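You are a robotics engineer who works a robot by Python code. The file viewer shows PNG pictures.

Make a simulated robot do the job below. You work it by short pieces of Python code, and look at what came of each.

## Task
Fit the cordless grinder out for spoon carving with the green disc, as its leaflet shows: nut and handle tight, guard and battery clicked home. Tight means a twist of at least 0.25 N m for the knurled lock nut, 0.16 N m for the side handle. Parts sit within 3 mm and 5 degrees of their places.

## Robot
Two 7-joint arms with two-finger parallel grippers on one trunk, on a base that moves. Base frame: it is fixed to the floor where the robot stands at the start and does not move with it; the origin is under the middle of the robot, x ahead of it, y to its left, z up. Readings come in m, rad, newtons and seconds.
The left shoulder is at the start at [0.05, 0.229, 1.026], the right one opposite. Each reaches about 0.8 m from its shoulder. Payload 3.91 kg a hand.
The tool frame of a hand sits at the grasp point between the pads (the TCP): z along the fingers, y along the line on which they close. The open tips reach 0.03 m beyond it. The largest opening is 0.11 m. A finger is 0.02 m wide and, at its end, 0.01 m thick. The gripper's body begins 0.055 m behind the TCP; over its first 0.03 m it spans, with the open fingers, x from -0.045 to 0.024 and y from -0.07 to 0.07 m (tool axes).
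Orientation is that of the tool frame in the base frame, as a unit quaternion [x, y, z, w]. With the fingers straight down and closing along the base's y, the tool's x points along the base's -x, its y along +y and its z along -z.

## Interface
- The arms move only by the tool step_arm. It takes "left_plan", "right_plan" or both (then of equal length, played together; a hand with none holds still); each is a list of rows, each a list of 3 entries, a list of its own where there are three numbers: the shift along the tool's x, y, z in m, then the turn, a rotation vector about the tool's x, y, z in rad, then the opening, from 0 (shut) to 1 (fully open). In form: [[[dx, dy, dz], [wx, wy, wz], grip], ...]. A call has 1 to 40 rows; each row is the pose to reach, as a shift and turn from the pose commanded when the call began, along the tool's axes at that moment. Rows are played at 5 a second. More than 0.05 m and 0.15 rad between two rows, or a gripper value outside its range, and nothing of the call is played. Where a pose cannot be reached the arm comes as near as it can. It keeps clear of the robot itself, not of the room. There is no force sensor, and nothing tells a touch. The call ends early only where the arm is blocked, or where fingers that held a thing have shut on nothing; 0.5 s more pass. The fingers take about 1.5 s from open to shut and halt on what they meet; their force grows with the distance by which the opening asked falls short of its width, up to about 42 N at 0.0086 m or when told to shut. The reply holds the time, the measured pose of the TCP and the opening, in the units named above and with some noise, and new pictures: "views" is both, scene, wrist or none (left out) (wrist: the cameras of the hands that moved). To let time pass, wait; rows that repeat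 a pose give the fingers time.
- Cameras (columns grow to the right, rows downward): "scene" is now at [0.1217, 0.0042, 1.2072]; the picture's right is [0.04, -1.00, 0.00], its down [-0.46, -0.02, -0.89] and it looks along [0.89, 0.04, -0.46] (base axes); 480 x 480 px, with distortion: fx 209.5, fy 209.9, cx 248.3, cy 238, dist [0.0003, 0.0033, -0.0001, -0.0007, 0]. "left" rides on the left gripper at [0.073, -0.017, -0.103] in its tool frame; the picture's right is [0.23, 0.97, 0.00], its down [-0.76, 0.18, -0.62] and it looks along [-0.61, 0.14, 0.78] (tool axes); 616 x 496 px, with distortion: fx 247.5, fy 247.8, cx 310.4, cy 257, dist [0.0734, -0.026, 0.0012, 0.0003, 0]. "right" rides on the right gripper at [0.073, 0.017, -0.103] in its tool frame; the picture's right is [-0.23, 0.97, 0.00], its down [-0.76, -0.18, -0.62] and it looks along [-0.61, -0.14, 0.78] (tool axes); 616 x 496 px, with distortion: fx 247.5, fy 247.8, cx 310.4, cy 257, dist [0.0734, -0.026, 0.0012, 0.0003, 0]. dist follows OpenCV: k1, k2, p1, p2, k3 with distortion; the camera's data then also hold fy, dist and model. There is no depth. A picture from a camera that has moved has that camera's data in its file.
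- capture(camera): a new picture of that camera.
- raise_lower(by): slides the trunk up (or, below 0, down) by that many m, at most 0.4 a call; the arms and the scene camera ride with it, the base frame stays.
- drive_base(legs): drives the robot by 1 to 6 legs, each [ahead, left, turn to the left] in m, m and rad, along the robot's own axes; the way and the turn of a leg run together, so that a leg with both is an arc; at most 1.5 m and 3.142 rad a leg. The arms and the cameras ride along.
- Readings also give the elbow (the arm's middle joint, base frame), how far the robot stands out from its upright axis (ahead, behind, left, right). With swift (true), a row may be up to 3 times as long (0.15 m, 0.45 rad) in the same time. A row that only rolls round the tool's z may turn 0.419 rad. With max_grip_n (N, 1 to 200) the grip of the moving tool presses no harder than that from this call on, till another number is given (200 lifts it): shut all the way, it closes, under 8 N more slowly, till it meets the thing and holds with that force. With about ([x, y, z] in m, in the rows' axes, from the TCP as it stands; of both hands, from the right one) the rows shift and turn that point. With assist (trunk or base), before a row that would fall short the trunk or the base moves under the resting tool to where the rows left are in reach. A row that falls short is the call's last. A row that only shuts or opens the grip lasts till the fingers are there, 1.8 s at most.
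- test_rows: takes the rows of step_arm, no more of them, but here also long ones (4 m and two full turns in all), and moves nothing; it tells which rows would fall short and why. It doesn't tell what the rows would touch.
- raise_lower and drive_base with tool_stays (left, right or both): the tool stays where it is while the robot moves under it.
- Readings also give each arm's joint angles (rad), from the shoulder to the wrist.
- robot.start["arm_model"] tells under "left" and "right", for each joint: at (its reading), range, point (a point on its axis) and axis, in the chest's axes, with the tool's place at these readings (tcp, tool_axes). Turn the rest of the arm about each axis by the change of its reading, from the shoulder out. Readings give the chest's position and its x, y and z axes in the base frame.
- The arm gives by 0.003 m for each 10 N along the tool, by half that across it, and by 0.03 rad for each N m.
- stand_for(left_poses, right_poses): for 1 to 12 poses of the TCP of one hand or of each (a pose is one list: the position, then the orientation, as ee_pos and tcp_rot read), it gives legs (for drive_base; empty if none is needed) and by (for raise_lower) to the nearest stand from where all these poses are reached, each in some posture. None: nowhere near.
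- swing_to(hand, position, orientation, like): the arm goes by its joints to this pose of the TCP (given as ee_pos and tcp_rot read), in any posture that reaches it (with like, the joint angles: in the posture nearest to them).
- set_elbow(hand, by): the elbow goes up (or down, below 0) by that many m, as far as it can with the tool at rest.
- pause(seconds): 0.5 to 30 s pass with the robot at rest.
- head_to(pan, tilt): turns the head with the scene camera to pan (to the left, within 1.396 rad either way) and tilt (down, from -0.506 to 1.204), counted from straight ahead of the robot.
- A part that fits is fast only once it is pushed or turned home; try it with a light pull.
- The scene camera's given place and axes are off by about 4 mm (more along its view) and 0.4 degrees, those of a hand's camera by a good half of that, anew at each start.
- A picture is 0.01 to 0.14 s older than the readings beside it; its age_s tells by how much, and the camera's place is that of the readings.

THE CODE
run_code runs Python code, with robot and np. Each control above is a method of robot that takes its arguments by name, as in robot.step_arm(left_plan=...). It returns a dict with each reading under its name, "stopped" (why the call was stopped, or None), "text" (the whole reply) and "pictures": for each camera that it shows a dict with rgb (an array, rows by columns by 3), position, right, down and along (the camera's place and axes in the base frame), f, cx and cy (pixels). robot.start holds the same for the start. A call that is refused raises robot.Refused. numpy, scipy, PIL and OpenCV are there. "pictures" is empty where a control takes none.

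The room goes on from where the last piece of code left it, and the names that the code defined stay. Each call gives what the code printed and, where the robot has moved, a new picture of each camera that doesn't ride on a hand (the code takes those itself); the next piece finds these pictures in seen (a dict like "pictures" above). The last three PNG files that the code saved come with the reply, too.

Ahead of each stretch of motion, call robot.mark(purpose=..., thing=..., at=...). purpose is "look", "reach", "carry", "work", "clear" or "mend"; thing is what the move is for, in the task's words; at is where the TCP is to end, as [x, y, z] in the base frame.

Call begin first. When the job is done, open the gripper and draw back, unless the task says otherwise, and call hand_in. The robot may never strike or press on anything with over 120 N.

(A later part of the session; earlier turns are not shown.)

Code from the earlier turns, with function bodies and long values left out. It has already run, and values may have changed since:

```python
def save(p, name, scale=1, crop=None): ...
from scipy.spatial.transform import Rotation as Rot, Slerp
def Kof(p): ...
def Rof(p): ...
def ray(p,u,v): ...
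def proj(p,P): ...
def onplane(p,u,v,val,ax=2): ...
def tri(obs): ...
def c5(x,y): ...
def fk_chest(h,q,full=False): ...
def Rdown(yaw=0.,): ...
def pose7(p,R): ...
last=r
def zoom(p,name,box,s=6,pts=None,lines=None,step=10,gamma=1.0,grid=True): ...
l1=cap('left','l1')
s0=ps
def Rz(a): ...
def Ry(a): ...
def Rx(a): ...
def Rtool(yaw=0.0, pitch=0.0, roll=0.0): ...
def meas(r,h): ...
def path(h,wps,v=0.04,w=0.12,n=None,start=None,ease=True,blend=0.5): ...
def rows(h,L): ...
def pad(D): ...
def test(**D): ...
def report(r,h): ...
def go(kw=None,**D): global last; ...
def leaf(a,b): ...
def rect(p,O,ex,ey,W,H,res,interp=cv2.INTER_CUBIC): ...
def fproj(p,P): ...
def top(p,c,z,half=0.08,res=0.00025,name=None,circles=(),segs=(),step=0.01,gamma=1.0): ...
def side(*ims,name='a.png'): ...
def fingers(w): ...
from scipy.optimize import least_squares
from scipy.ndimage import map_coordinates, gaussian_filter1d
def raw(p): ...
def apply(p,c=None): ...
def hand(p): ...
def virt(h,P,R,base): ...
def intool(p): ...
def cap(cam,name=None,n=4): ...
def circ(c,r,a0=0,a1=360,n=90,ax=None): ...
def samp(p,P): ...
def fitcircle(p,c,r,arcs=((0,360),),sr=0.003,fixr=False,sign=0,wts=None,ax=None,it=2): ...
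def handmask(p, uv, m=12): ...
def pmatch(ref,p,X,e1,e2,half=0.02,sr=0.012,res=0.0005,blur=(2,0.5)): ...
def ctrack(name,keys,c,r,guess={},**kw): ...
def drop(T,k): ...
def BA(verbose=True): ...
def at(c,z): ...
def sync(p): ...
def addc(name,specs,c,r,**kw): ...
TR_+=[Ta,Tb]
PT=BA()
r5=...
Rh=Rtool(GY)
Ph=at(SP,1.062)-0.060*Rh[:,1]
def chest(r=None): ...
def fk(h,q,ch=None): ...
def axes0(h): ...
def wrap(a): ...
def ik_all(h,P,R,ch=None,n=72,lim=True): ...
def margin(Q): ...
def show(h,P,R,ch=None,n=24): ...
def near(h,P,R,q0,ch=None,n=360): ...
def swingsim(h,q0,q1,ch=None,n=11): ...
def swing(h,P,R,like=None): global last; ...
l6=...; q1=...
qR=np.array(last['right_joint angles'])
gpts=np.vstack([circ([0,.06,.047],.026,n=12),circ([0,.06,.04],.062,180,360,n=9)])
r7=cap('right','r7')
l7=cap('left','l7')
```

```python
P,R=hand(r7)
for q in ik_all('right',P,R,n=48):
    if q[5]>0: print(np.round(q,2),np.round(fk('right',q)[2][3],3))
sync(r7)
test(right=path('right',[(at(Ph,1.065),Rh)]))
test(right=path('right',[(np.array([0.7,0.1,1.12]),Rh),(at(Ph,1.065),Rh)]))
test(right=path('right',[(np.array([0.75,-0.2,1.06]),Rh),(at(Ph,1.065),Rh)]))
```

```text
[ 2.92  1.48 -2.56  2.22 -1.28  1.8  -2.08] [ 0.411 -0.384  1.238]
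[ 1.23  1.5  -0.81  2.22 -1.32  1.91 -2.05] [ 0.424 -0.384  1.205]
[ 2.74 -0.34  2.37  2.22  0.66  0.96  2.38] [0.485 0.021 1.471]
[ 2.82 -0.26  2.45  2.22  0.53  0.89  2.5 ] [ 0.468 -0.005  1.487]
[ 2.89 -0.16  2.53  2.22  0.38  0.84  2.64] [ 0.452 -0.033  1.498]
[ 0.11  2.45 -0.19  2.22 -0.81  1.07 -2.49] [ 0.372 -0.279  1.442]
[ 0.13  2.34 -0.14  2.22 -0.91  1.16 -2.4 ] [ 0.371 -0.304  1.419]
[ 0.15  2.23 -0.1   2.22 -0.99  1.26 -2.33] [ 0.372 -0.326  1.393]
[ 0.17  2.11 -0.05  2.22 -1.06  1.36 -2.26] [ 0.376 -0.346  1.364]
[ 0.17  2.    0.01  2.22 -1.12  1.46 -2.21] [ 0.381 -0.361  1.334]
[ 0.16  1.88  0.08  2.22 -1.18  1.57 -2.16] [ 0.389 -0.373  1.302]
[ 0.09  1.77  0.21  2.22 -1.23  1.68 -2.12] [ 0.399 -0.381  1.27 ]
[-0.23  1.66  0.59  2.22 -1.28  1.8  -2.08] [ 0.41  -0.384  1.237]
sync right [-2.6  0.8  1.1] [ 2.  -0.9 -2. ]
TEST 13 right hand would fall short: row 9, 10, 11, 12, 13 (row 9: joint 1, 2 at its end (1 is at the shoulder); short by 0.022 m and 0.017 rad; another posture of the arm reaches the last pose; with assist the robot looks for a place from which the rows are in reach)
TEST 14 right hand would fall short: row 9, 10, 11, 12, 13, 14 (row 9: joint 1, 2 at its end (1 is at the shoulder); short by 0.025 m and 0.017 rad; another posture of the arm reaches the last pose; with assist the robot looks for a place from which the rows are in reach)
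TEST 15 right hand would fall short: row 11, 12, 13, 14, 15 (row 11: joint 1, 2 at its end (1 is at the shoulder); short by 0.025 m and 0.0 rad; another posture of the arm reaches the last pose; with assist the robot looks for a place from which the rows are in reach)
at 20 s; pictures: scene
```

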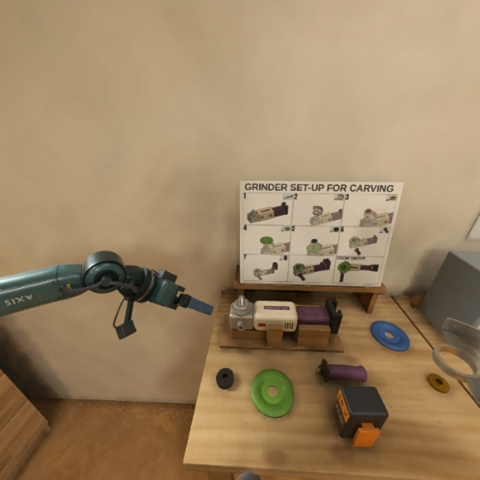

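```python
C=[]
for Pt in ([0.76,0.1,1.10],[0.72,0.0,1.10],[0.69,-0.07,1.10],[0.66,-0.13,1.10],[0.64,-0.17,1.11]):
    for q in ik_all('right',np.array(Pt),Rh,n=36):
        if q[5]<0 or margin(q)<0.12 or q[1]>1.57: continue
        F=[fk('right',qR*(1-s)+q*s) for s in np.linspace(0,1,21)]
        tilt=max(np.degrees(np.arccos(-f[1][2,2])) for f in F)
        print(Pt,np.round(q,2),'min z %.3f'%min(f[0][2] for f in F),'tilt %.0f'%tilt)
```

```text
code31:7: RuntimeWarning: invalid value encountered in arccos
  tilt=max(np.degrees(np.arccos(-f[1][2,2])) for f in F)
[0.76, 0.1, 1.1] [ 2.37  0.21 -2.4   1.64 -0.71  1.09 -2.28] min z 1.075 tilt 51
[0.76, 0.1, 1.1] [ 2.28  0.3  -2.25  1.64 -0.87  1.19 -2.18] min z 1.072 tilt 46
[0.76, 0.1, 1.1] [ 2.17  0.37 -2.09  1.64 -1.02  1.29 -2.1 ] min z 1.069 tilt 42
[0.76, 0.1, 1.1] [ 2.05  0.42 -1.93  1.64 -1.15  1.41 -2.04] min z 1.065 tilt 38
[0.76, 0.1, 1.1] [ 1.91  0.45 -1.75  1.64 -1.27  1.53 -1.99] min z 1.062 tilt 34
[0.76, 0.1, 1.1] [ 1.77  0.47 -1.56  1.64 -1.38  1.65 -1.96] min z 1.058 tilt 30
[0.76, 0.1, 1.1] [ 1.63  0.45 -1.38  1.64 -1.5   1.78 -1.95] min z 1.055 tilt 27
[0.72, 0.0, 1.1] [ 2.43  0.61 -2.37  1.95 -0.97  1.18 -2.21] min z 1.075 tilt 39
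[0.72, 0.0, 1.1] [ 2.3   0.7  -2.18  1.95 -1.09  1.3  -2.14] min z 1.073 tilt 35
[0.72, 0.0, 1.1] [ 2.13  0.77 -1.97  1.95 -1.2   1.44 -2.07] min z 1.071 tilt 30
[0.72, 0.0, 1.1] [ 1.93  0.81 -1.73  1.95 -1.3   1.58 -2.03] min z 1.070 tilt 26
[0.72, 0.0, 1.1] [ 1.73  0.81 -1.48  1.95 -1.39  1.72 -2.  ] min z 1.068 tilt 22
[0.72, 0.0, 1.1] [ 1.53  0.78 -1.24  1.95 -1.48  1.86 -1.98] min z 1.067 tilt 19
[0.69, -0.07, 1.1] [ 2.39  0.96 -2.25  2.1  -1.17  1.39 -2.21] min z 1.072 tilt 29
[0.69, -0.07, 1.1] [ 2.16  1.04 -1.96  2.1  -1.26  1.54 -2.15] min z 1.073 tilt 24
[0.69, -0.07, 1.1] [ 1.86  1.07 -1.61  2.1  -1.34  1.68 -2.11] min z 1.075 tilt 19
[0.69, -0.07, 1.1] [ 1.56  1.05 -1.26  2.1  -1.42  1.84 -2.08] min z 1.076 tilt 15
[0.66, -0.13, 1.1] [ 2.57  1.2  -2.39  2.19 -1.23  1.51 -2.31] min z 1.072 tilt 23
[0.66, -0.13, 1.1] [ 2.17  1.29 -1.92  2.19 -1.31  1.66 -2.26] min z 1.078 tilt 17
[0.66, -0.13, 1.1] [ 1.61  1.3  -1.3   2.19 -1.38  1.82 -2.22] min z 1.084 tilt 11
[0.64, -0.17, 1.11] [ 1.85  1.45 -1.5   2.22 -1.33  1.82 -2.35] min z 1.094 tilt 10
at 20 s; pictures: none, as the robot has not moved
```

```python
done=False
for Pt,q in (([0.76,0.1,1.09],[1.7,.46,-1.47,1.64,-1.44,1.7,-1.95]),([0.72,0.0,1.10],[1.65,.8,-1.38,1.95,-1.42,1.77,-2.0]),([0.69,-0.07,1.10],[1.6,1.05,-1.3,2.1,-1.42,1.82,-2.08]),([0.66,-0.13,1.10],[1.61,1.3,-1.3,2.19,-1.38,1.82,-2.22])):
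    try:
        swing('right',np.array(Pt),Rh,q); done=True; break
    except robot.Refused as e: print(Pt,e)
if done: test(right=path('right',[(at(Ph,1.065),Rh)]))
```

```text
[0.76, 0.1, 1.09] it found no way there; nothing moved
[0.72, 0.0, 1.1] it found no way there; nothing moved
right t 23.9 pos [ 0.6907 -0.0706  1.0983] err mm [ 0.7 -0.6 -1.7] rot err(base) mrad [-1.8 -4.1 -5.7] open 0.0045 
   q [ 1.597  1.051 -1.307  2.093 -1.415  1.813 -2.082] elbow [ 0.5482 -0.3251  1.2152] chest [0.2944 0.145  1.2044] stopped None
TEST 9 every row is in reach
at 24 s; pictures: scene
```

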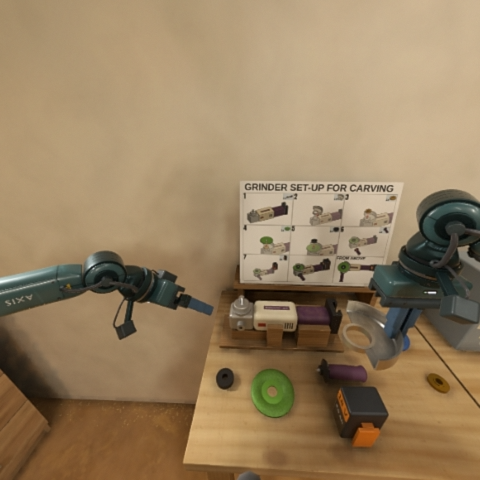

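```python
r7=cap('right','r7'); sync(r7)
print(tri([(s0,*c5(268,542)),(l1,343.3,251.8),(l6,381.5,282)]))
go(right=path('right',[(at(Ph,1.062),Rh)]))
r8=cap('right','r8'); l8=cap('left','l8'); s8=cap('scene','s8'); print(hand(r8))
zoom(r8,'a.png',(0,170,616,496),2.8,step=20); zoom(l8,'b.png',(0,170,616,496),2.5,step=20); zoom(r7,'c.png',(0,170,616,496),2.5,step=20)
```

```text
sync right [ 1.  -1.  -0.5] [-3.4 -2.  -5.2]
(array([0.8296, 0.2232, 0.9909]), [array([0.2, 0.1]), array([-0.5, -0.7]), array([1., 1.])])
right t 26.1 pos [0.8298 0.1654 1.0633] err mm [-0.7  2.9  1.3] rot err(base) mrad [ 4.1 -1.8  4.3] open 0.0045 
   q [ 1.583  0.171 -1.422  1.173 -1.616  1.71  -2.152] elbow [ 0.6694 -0.0896  1.2113] chest [0.2945 0.1452 1.2044] stopped None
(array([0.8287, 0.1628, 1.0623]), array([[-0.9961, -0.0885, -0.0004],
       [-0.0885,  0.9961,  0.0016],
       [ 0.0002,  0.0016, -1.    ]]))
at 26 s; pictures: scene, a.png, b.png, c.png
```

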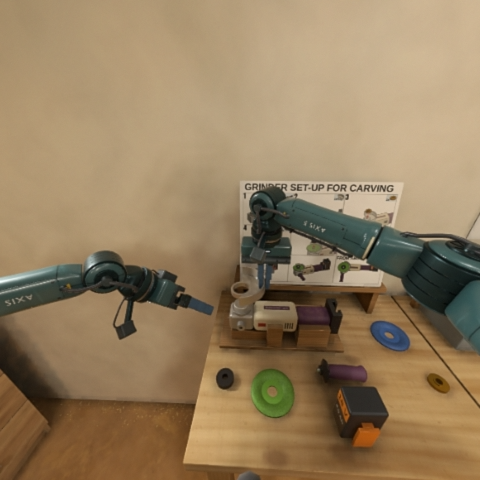

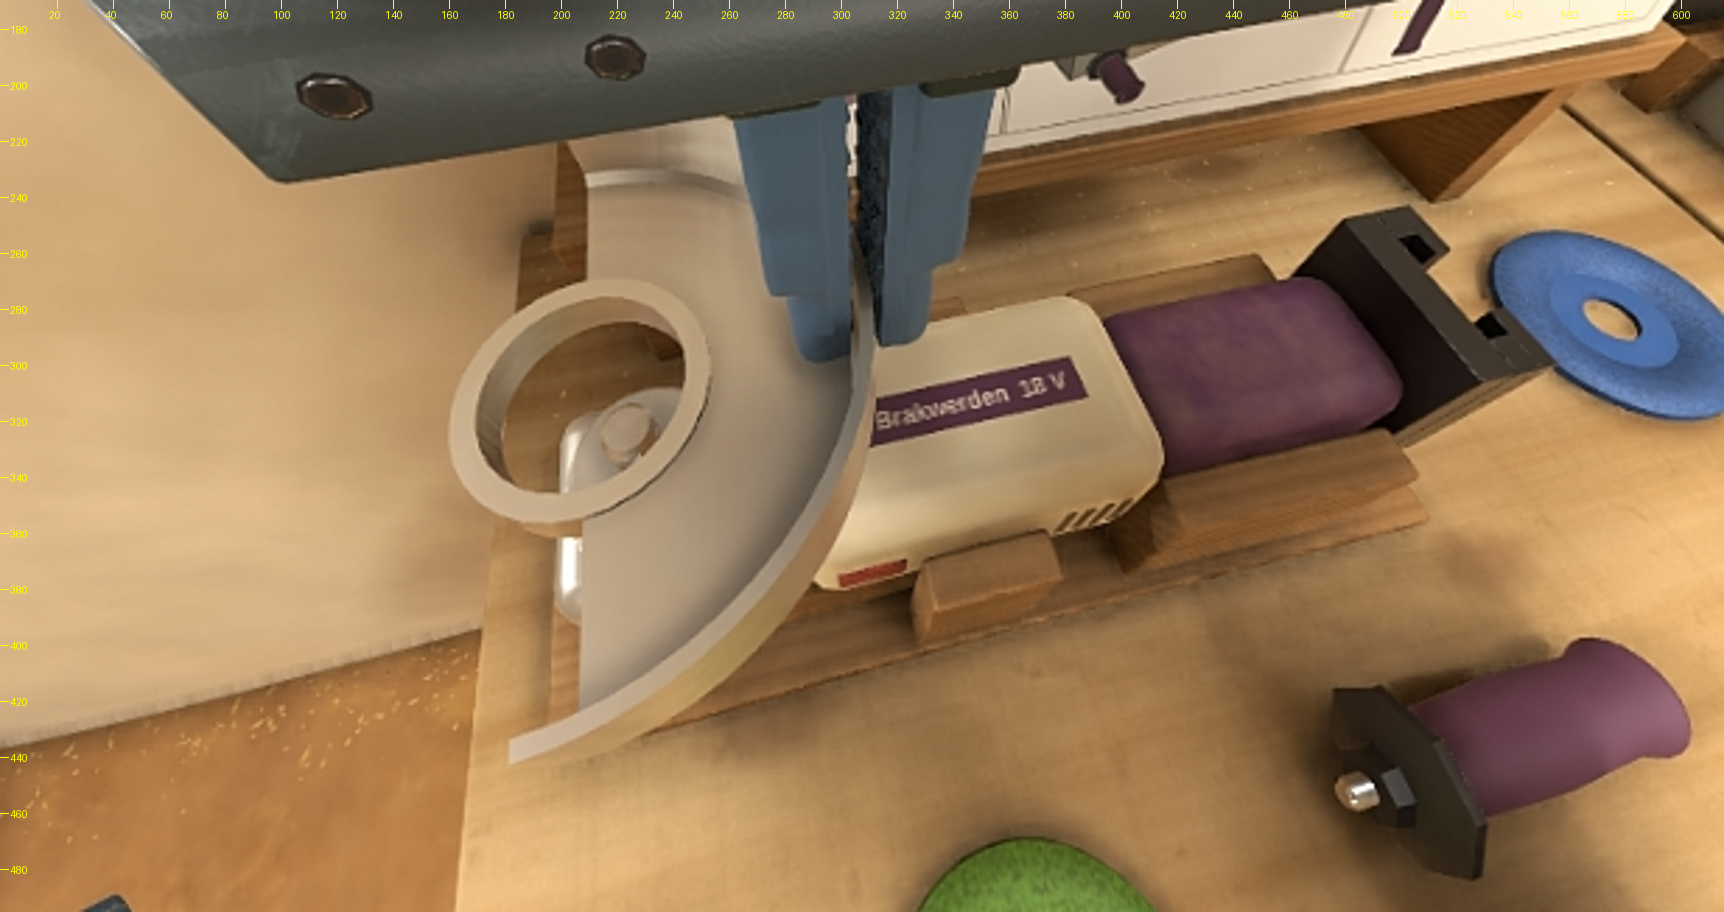

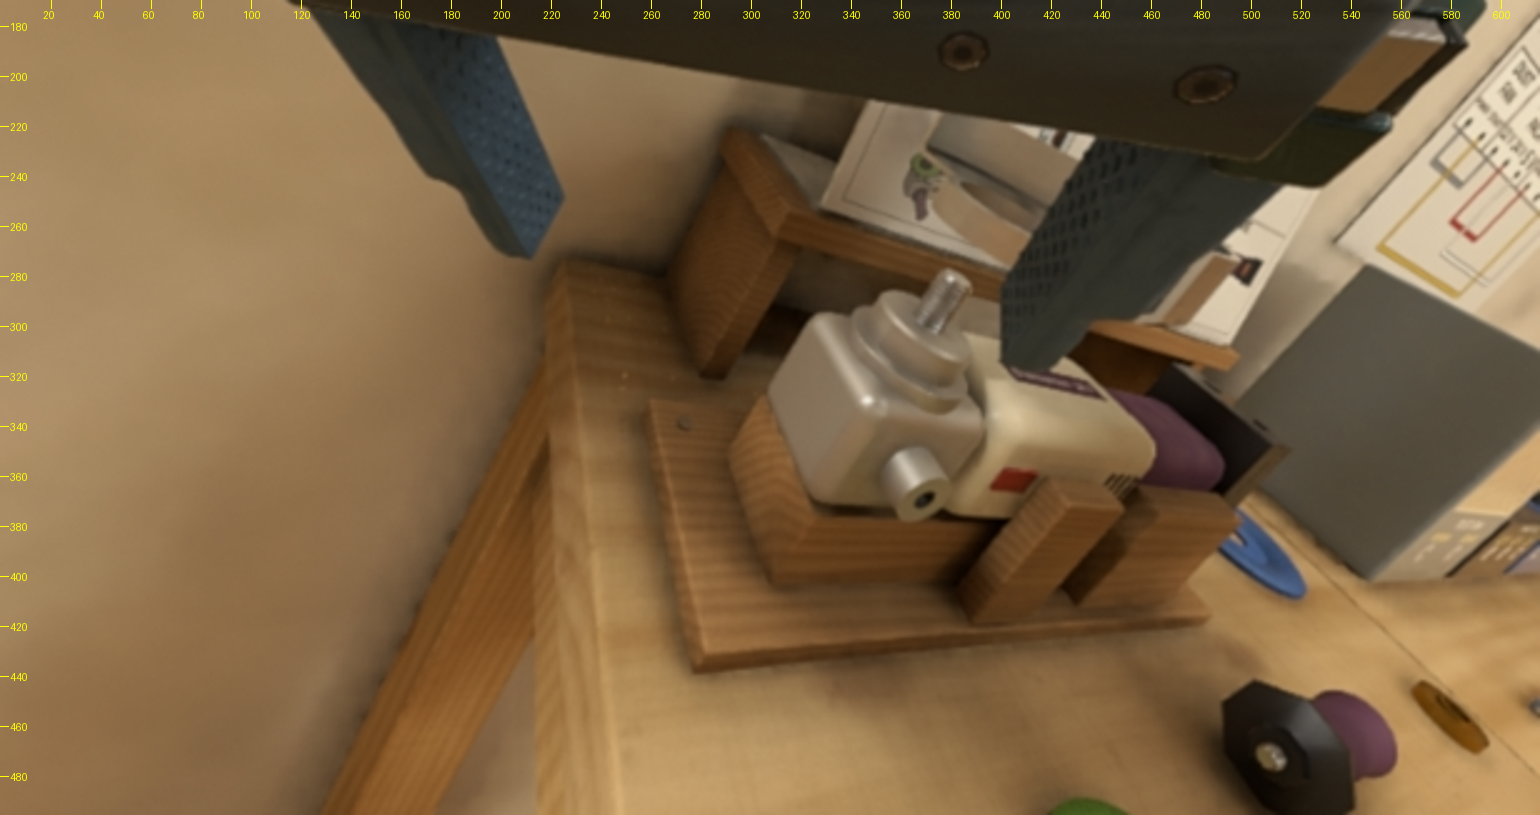

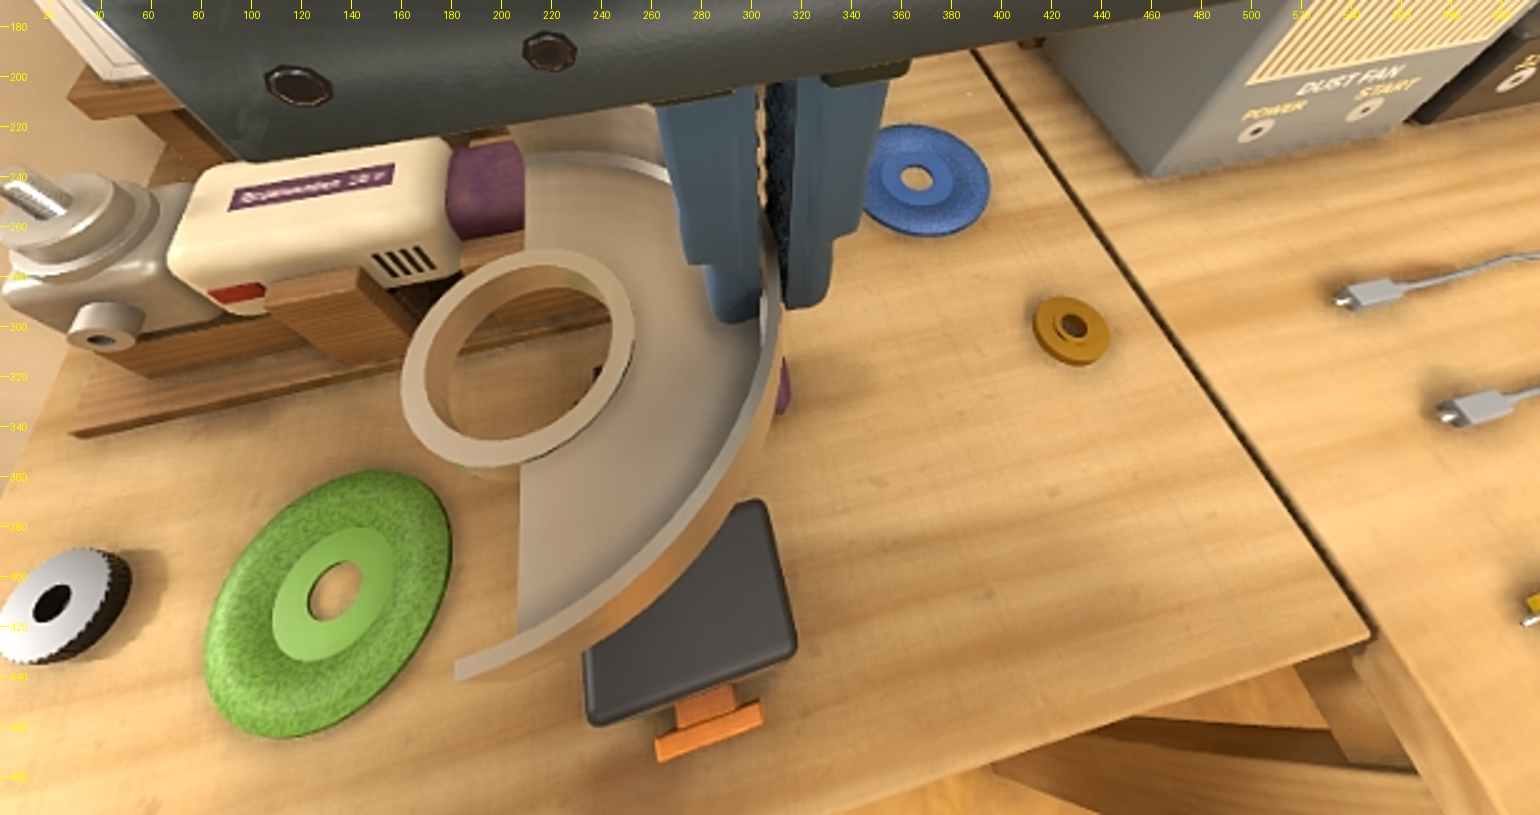

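```python
side(zoom(r8,None,(195,300,255,350),13),zoom(l8,None,(335,268,400,385),9))
side(zoom(r7,None,(0,225,170,320),9),name='b.png')
```

```text
at 26 s; pictures: a.png, b.png
```

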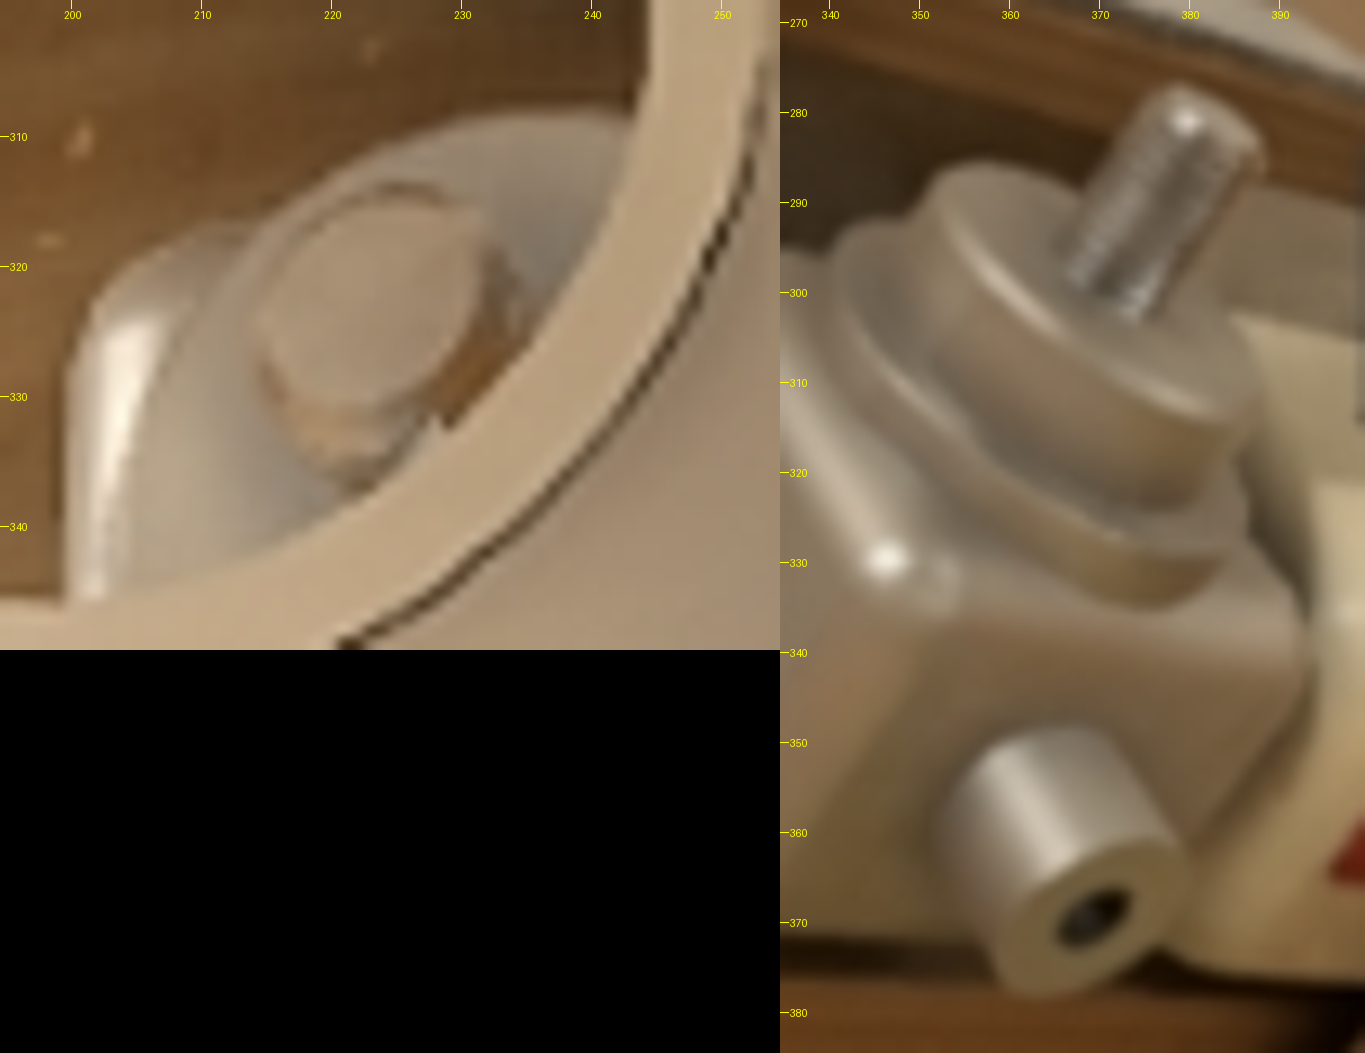

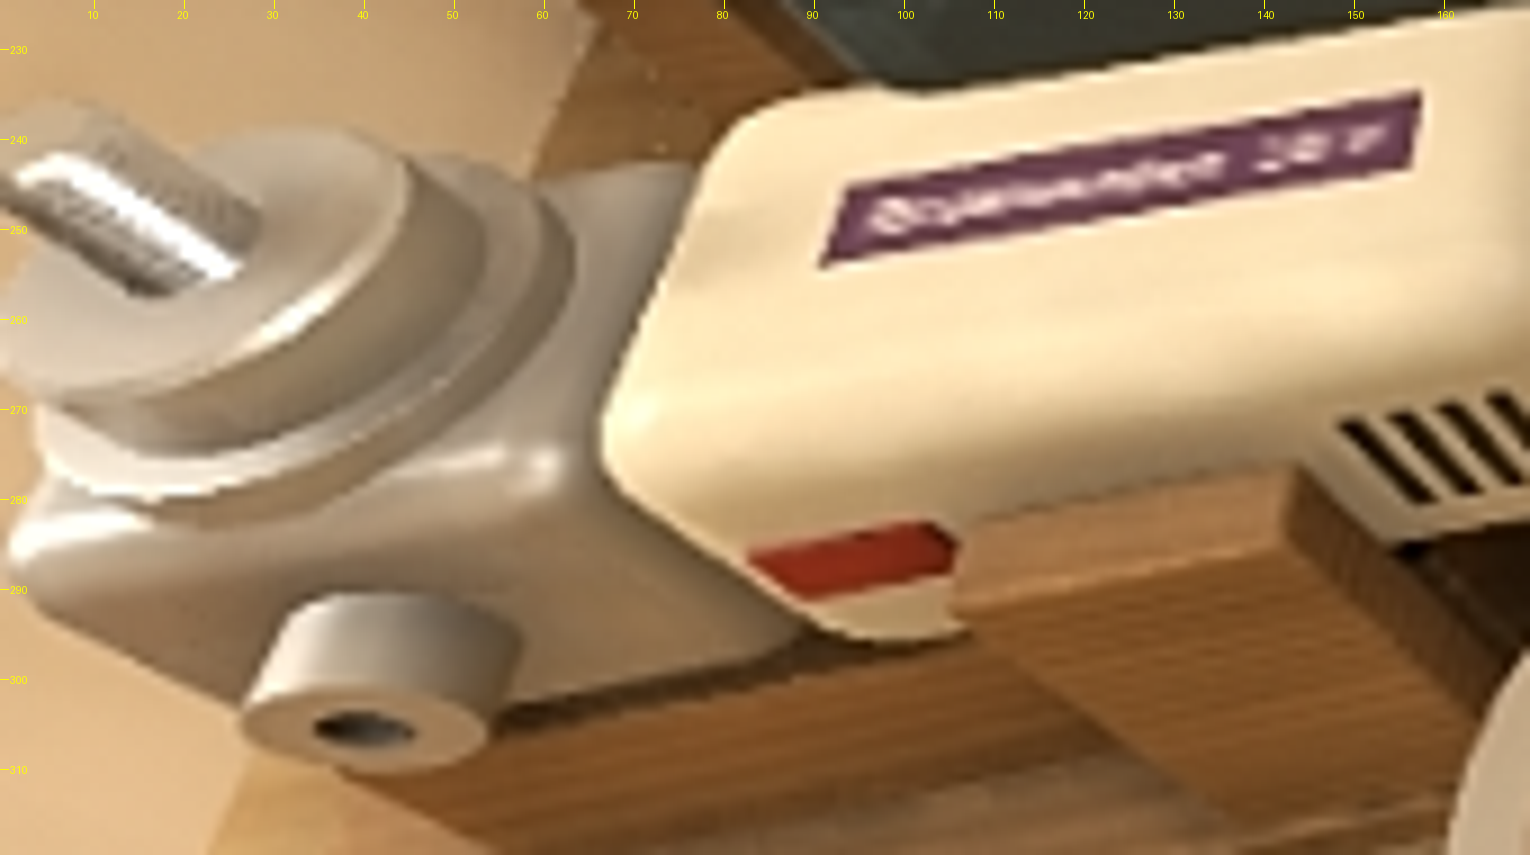

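```python
TR_.append(('sptop',[('r8',223.2,323.0,.4),('l8',382.2,281.6,.6),('l1',343.3,251.8,.6)]))
TR_.append(('boss',[('r7',40.2,305.4,.3),('l8',369.4,369.6,.3),('l1',337.3,282.3,.4),('s0',193.2,220.1,.3)]))
TR_.append(('labBR',[('r7',156.5,243.2,.4),('r8',388.2,311.3,.5)]))
TR_.append(('labTR',[('r7',157.6,234.4,.4),('r8',382.3,296.3,.5)]))
def extend(name,specs,r,**kw):
    i=[t[0] for t in TR_].index(name); TR_[i]=(name,TR_[i][1]+addc(name,specs,PT[name],r,**kw)[1])
extend('green',[('r6',None),('r7',None)],0.011,sr=0.003,sign=1,wts=[-1,1,0])
extend('blue',[('r8',None),('r7',None)],0.0105,sr=0.003,sign=1,wts=[-1,0,1])
extend('flhole',[('r7',None),('s8',None)],0.007,sr=0.002,sign=1)
PT=BA()
SP=PT['sptop']
mod=[circ(SP,.0063),circ(at(SP,.969),.020),circ(at(SP,.955),.020),circ(at(SP,.955),.025),circ(at(SP,.948),.025),circ(at(SP,.969),.0065)]
side(zoom(r8,None,(195,300,255,350),8,lines=mod),zoom(l8,None,(335,268,400,345),9,lines=mod),zoom(r7,None,(0,225,75,300),9,lines=mod))
```

```text
green r6 [0.6817 0.1302 0.8521] 10.78 0.24 90
green r7 [0.6832 0.1288 0.8521] 10.91 0.16 90
  -> (array([0.6822, 0.1289, 0.853 ]), [array([ 0.6, -1.1]), array([-0.8,  1. ])])
blue r8 [ 0.8737 -0.2036  0.8532] 10.67 0.17 90
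blue r7 [ 0.8729 -0.2072  0.8532] 10.63 0.12 90
  -> (array([ 0.8754, -0.2087,  0.8492]), [array([ 0.1, -0.2]), array([-0. ,  0.2])])
flhole r7 [ 0.7497 -0.2601  0.8601] 7.12 0.08 90
flhole s8 [ 0.7498 -0.2604  0.8601] 6.79 0.25 89
  -> (array([ 0.7495, -0.2599,  0.8607]), [array([0.1, 0. ]), array([-0.1, -0. ])])
fingers right [ 0.8  0.1  0.2  0.5 -0.3 -0.2  0.1  0.3]
fingers left [-0.   0.6  0.1 -0.2 -0.1 -0.4 -0.  -0.5]
r2 22 mean [0.01 0.01] rms 0.03
s0 20 mean [0.01 0.05] rms 0.16
s3 19 mean [-0.   -0.06] rms 0.09
s1 7 mean [0.06 0.04] rms 0.15
l1 9 mean [-0.08 -0.09] rms 0.24
r1 8 mean [-0.13 -0.13] rms 0.41
r6 1 mean [ 0.35 -1.09] rms 0.81
r7 6 mean [-0.27  0.33] rms 0.45
r8 4 mean [ 0.04 -0.45] rms 0.36
r3 3 mean [ 0.43 -0.01] rms 0.48
r4 2 mean [-0.17 -0.09] rms 0.17
l4 1 mean [0.05 0.11] rms 0.09
s4 1 mean [-0.05  0.07] rms 0.06
s8 1 mean [-0.03  0.21] rms 0.15
l8 2 mean [0.35 1.89] rms 1.77
scene [ 5.7 -1.8 -2.7 -1.8  1.2 -1.2 -0. ] [1.2 1.2 1.3 1.7 1.6 1.  2.4]
left [ 0.3 -1.8  0.6 -4.6  0.1 -3.7 -2. ] [0.2 0.5 0.7 1.3 1.1 1.1 2.6]
right [ 1.1 -2.1  1.9  1.5 -9.1  3.3  0.3] [0.2 0.4 0.7 1.  0.9 0.8 2.2]
[0.0093 0.0283]
green [0.6832 0.1298 0.8526] [0.5 0.5 0.8]
blue [ 0.8751 -0.2084  0.8509] [0.5 0.6 0.8]
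greenO [0.6834 0.1298 0.8535] [0.9 0.5 2.2]
blueO [ 0.8729 -0.2069  0.8563] [1.3 1.1 1.6]
ring [ 0.7077 -0.1524  0.8628] [0.4 0.3 1. ]
FR [ 0.5991 -0.3277  0.8452] [0.5 1.4 1.8]
FL [0.5478 0.2863 0.8492] [0.8 1.1 2.3]
ring2 [ 0.645  -0.1466  0.8596] [0.2 0.2 1. ]
flhole [ 0.7496 -0.2602  0.8603] [0.6 0.7 1. ]
sptop [0.8286 0.2216 0.9901] [0.4 0.3 0.9]
boss [0.7884 0.2197 0.9252] [0.3 0.4 0.4]
labBR [0.8318 0.0913 0.9582] [0.5 0.4 0.9]
labTR [0.845  0.0921 0.9595] [0.5 0.4 0.9]
at 26 s; pictures: a.png
```

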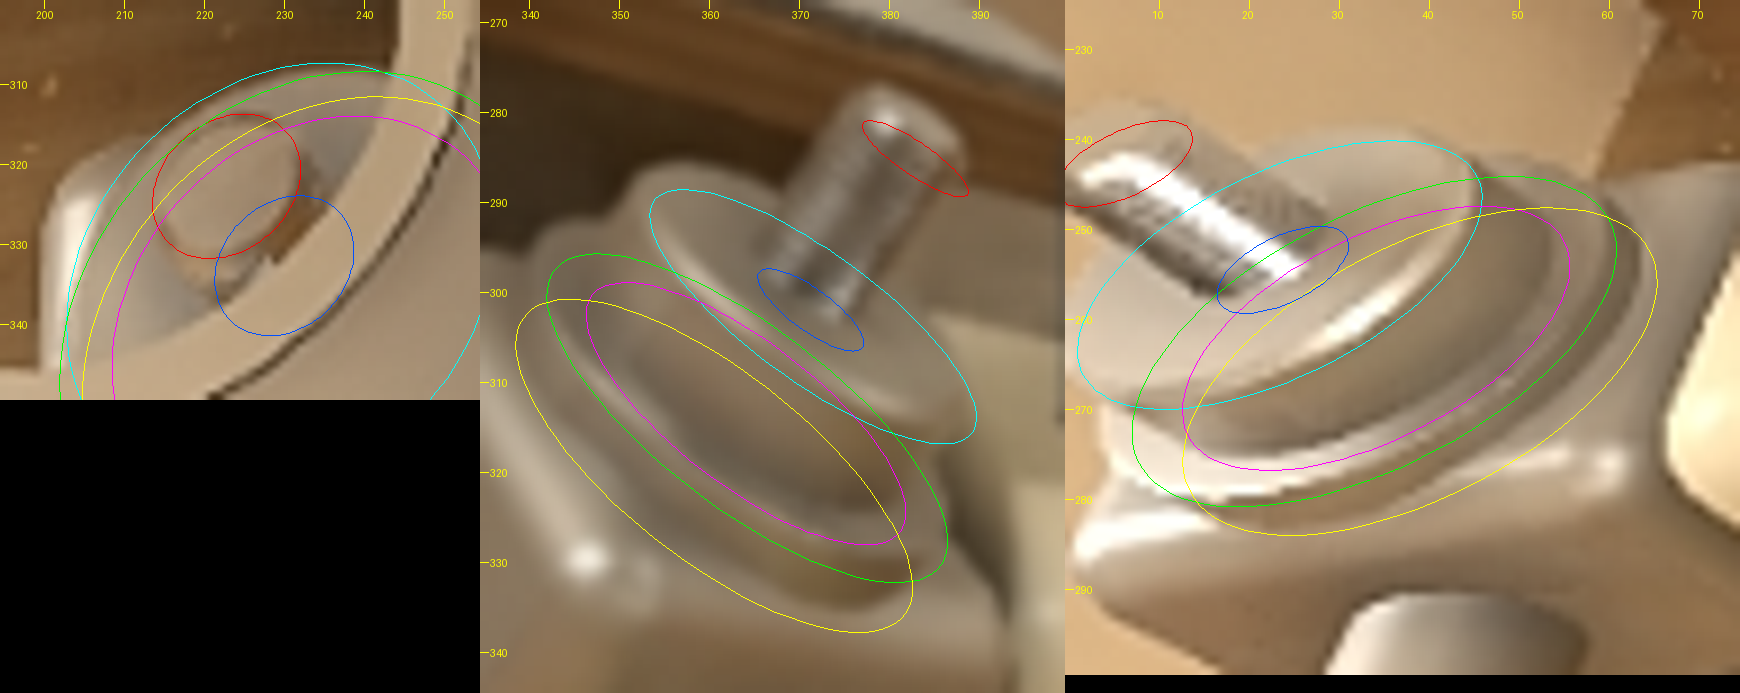

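```python
def edges(p,C,sr=3.,thr=2.):
    uv=fproj(p,C); t=np.gradient(uv,axis=0); t/=np.linalg.norm(t,axis=1)[:,None]+1e-9; n=np.c_[-t[:,1],t[:,0]]
    s=np.arange(-sr,sr+.01,.1); im=p['rgb'].astype(float); S=0
    for o in (-1,0,1):
        Q=uv[:,None]+o*t[:,None]+n[:,None]*s[None,:,None]
        S=S+np.stack([map_coordinates(im[...,k],[Q[...,1],Q[...,0]],order=3,mode='nearest') for k in range(3)],-1)/3
    g=np.linalg.norm(np.gradient(S,axis=1),axis=2)*10; w=np.exp(-0.5*(s/sr)**2); i=(g*w).argmax(1)
    H,W=im.shape[:2]
    ok=(i>0)&(i<len(s)-1)&(g.max(1)>thr)&(uv[:,0]>2)&(uv[:,0]<W-3)&(uv[:,1]>2)&(uv[:,1]<H-3)
    return uv+n*s[i][:,None],n,ok
def fitmodel(model,x0,sig,srs=(3,2,1.5),verbose=True):
    """model(x) -> list of (picture, curve points)"""
    x=np.array(x0,float); x0=x.copy(); sig=np.array(sig,float)
    for sr in srs:
        E=[edges(p,C,sr) for p,C in model(x)]
        def res(x): return [(((fproj(p,C)-e)*n).sum(1))[ok] for (p,C),(e,n,ok) in zip(model(x),E)]
        s=least_squares(lambda x:np.concatenate(res(x)+[(x-x0)/sig*0.4]),x,loss='soft_l1',f_scale=0.3,x_scale=sig); x=s.x
    if verbose: print('fit',x,'\n  res',[(len(r),round(float(np.median(r)),2),round(float(np.median(abs(r))),2)) for r in res(x) if len(r)])
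    return x
def xf(x,C): return Rot.from_rotvec(x[3:6]).apply(C)+x[:3]
def seg(a,b,n=10): return np.linspace(np.array(a,float),np.array(b,float),n)
def guard_tool(v):
    def m(x):
        hw=x[6]
        return [(v,xf(x,C)) for C in (circ([0,0,0],.0207,n=60),circ([0,0,0],.0257,40,175,30),circ([0,0,.012],.0207,80,215,25),circ([0,0,-hw],.0583,295,358,25),circ([0,0,-hw],.0613,295,358,25),seg([.03,0,.0015],[.052,0,.0015]),seg([-.03,0,.0015],[-.052,0,.0015]),seg([.0587,0,-hw],[.061,0,-hw],4),seg([-.058,0,-.004],[-.058,0,-.014],5))]
    return m
v5,v8=intool(r5),intool(r8)
x5=fitmodel(guard_tool(v5),[0,.06,.036,0,0,0,.022],[.003]*3+[.05]*3+[.002])
x8=fitmodel(guard_tool(v8),x5,[.003]*3+[.05]*3+[.0001])
zoom(v8,'a.png',(140,210,330,450),5,lines=[c for _,c in guard_tool(v8)(x8)])
P,R=hand(r5); print('on bench: ring top',P+R@x5[:3],'axis',R@Rot.from_rotvec(x5[3:6]).apply([0,0,1]))
P,R=hand(r8); print('now: ring top',P+R@x8[:3],'axis',R@Rot.from_rotvec(x8[3:6]).apply([0,0,1]))
gm=[P+xf(x8,C)@R.T for C in (circ([0,0,0],.0257),circ([0,0,.012],.0257),circ([0,0,-.022],.0613,180,360),circ([0,0,.003],.0613,180,360))]
zoom(l8,'b.png',(350,205,510,310),9,lines=gm)
print('grinder yaw',np.degrees(np.arctan2((PT['labBR'][0]+PT['labTR'][0])/2-SP[0],SP[1]-.0917)))
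for p,a,b in ((r7,(90.6,254.3),(156.5,243.2)),(r7,(93.5,245.2),(157.6,234.4)),(r8,(311,328.8),(388.2,311.3)),(r8,(313,311.3),(382.3,296.3))):
    a,b=onplane(p,*a,.959),onplane(p,*b,.959); print(a,b,np.degrees(np.arctan2(b[0]-a[0],a[1]-b[1])))
```

```text
fit [-0.0001  0.0577  0.0339  0.0076  0.009  -0.0056  0.0254] 
  res [(60, 0.09, 0.1), (30, -0.01, 0.1), (25, 0.2, 0.3), (25, 0.43, 0.43), (25, -0.7, 0.72), (10, 0.01, 0.09), (10, -0.02, 0.03), (4, 0.14, 0.6), (5, -0.15, 0.15)]
fit [-0.0003  0.0577  0.0357  0.0286  0.0044 -0.0054  0.0253] 
  res [(60, 0.11, 0.12), (30, 0.03, 0.07), (25, 0.05, 0.1), (25, 0.39, 0.4), (25, -0.75, 0.78), (9, -0.02, 0.08), (10, -0.1, 0.1), (3, 1.49, 1.49), (5, -0.02, 0.09)]
on bench: ring top [ 0.6433 -0.148   0.8626] axis [-0.0107  0.001  -0.9999]
now: ring top [0.8239 0.2203 1.0267] axis [-0.0022 -0.0273 -0.9996]
grinder yaw 4.317186102402733
[0.8263 0.1604 0.959 ] [0.832  0.0908 0.959 ] 4.674327612666938
[0.84  0.162 0.959] [0.8463 0.0925 0.959 ] 5.22642779257653
[0.8255 0.159  0.959 ] [0.831  0.0919 0.959 ] 4.715451868293451
[0.8397 0.1551 0.959 ] [0.8448 0.0922 0.959 ] 4.623485958788659
at 26 s; pictures: a.png, b.png
```

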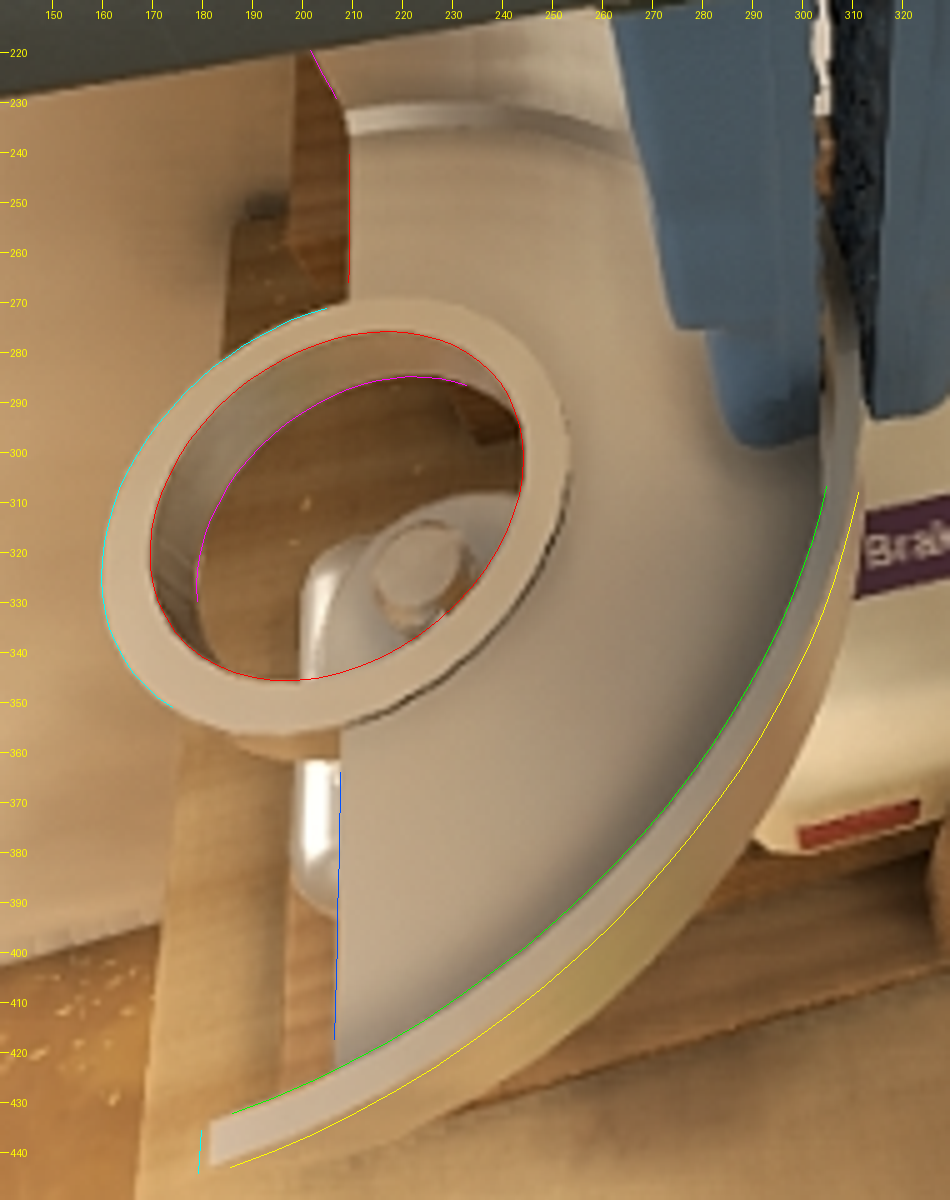

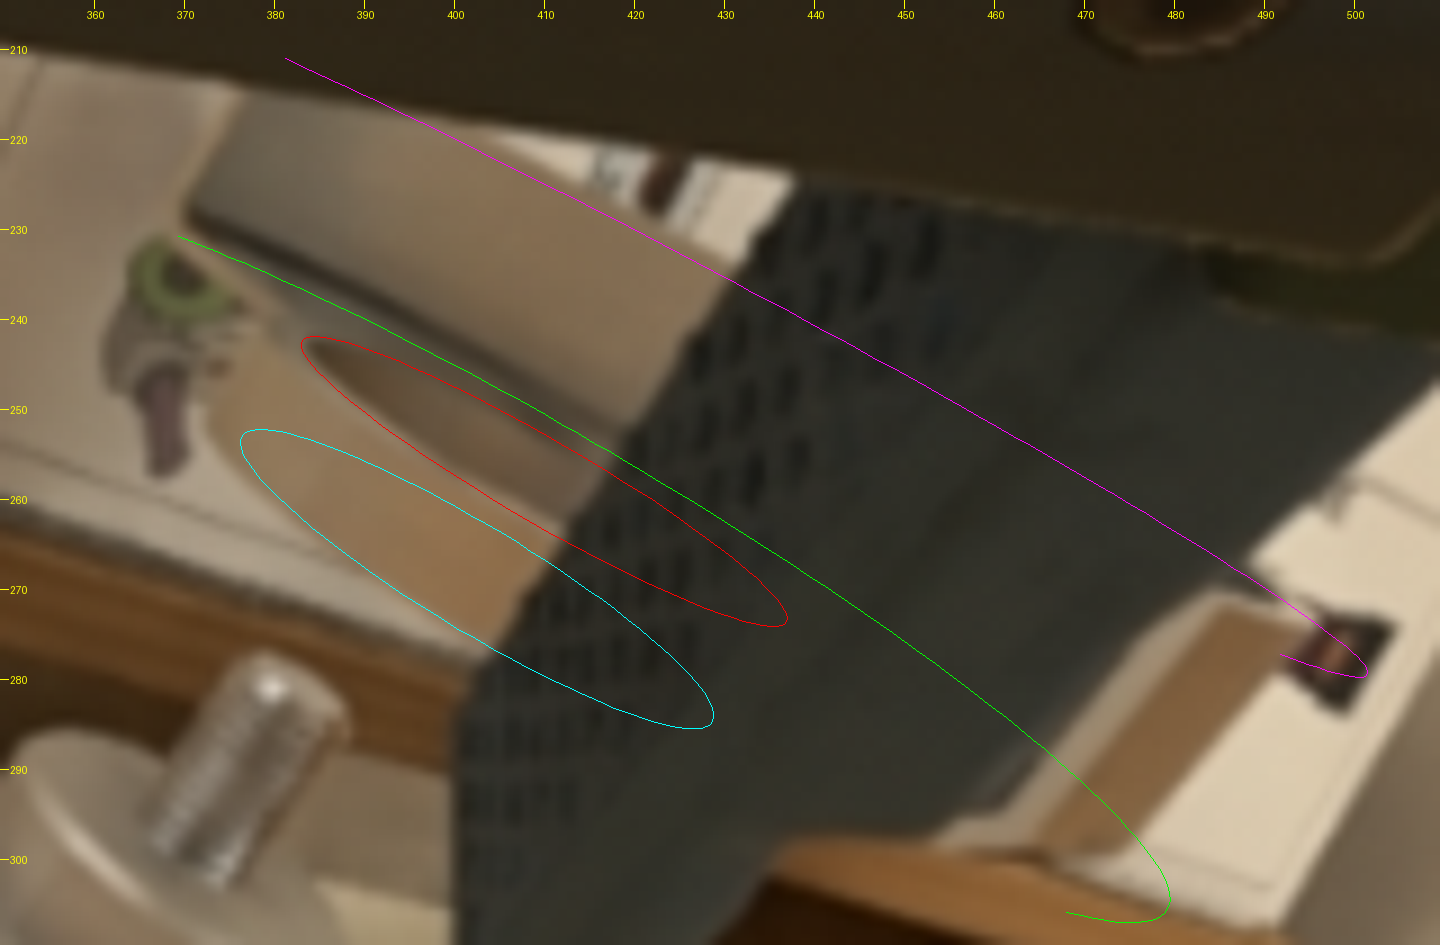

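```python
sync(r8)
SPR=np.array([0.8273,0.2203,0.993]); GY=4.75
def place(xo,Pobj,Robj):
    """tool pose that puts the held part (pose xo in the tool) at Pobj,Robj"""
    R=Robj@Rot.from_rotvec(xo[3:6]).as_matrix().T; return np.array(Pobj)-R@xo[:3],R
xg=x8.copy(); xg[3]=0.025; xg[4]=0.0
T1_=place(xg,at(SPR,1.012),Rtool(GY)); T2_=place(xg,at(SPR,0.988),Rtool(GY))
go(right=path('right',[T1_,T2_],v=0.012))
r9=cap('right','r9'); l9=cap('left','l9'); P,R=hand(r9); v9=intool(r9)
x9=fitmodel(guard_tool(v9),x8,[.003]*3+[.05]*3+[.0001]); print('ring bottom',P+R@xf(x9,[0,0,.012]))
def neck(S): return [circ(S,.0060),circ(at(S,S[2]-.0215),.020),circ(at(S,S[2]-.034),.020),circ(at(S,S[2]-.034),.025),circ(at(S,S[2]-.021),.0065)]
gm=[P+xf(x9,C)@R.T for C in (circ([0,0,0],.0257),circ([0,0,.012],.0257))]
side(zoom(r9,None,(155,255,265,370),7,lines=neck(SPR)),zoom(l9,None,(330,260,420,345),9,lines=neck(SPR)+gm))
side(zoom(r9,None,(155,255,265,370),7),zoom(l9,None,(330,260,420,345),9),name='b.png')
```

```text
sync right [-1.8  0.3  0.3] [1.6 0.4 4.8]
right t 27.6 pos [0.8315 0.1639 1.0242] err mm [-0.  2.  2.] rot err(base) mrad [ 1.   1.  -1.5] open 0.0045 
   q [ 1.515  0.188 -1.447  1.19  -1.649  1.634 -2.147] elbow [ 0.6724 -0.0929  1.1891] chest [0.2946 0.1451 1.2044] stopped None
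fit [-0.0004  0.0577  0.0357  0.0293  0.0033 -0.0058  0.0253] 
  res [(60, 0.12, 0.16), (30, 0.07, 0.08), (25, 0.14, 0.16), (25, 0.29, 0.32), (25, -0.8, 0.81), (10, -0.12, 0.17), (10, -0.1, 0.1), (4, 1.19, 1.19), (5, -0.18, 0.28)]
ring bottom [0.8261 0.2228 0.9761]
at 28 s; pictures: scene, a.png, b.png
```

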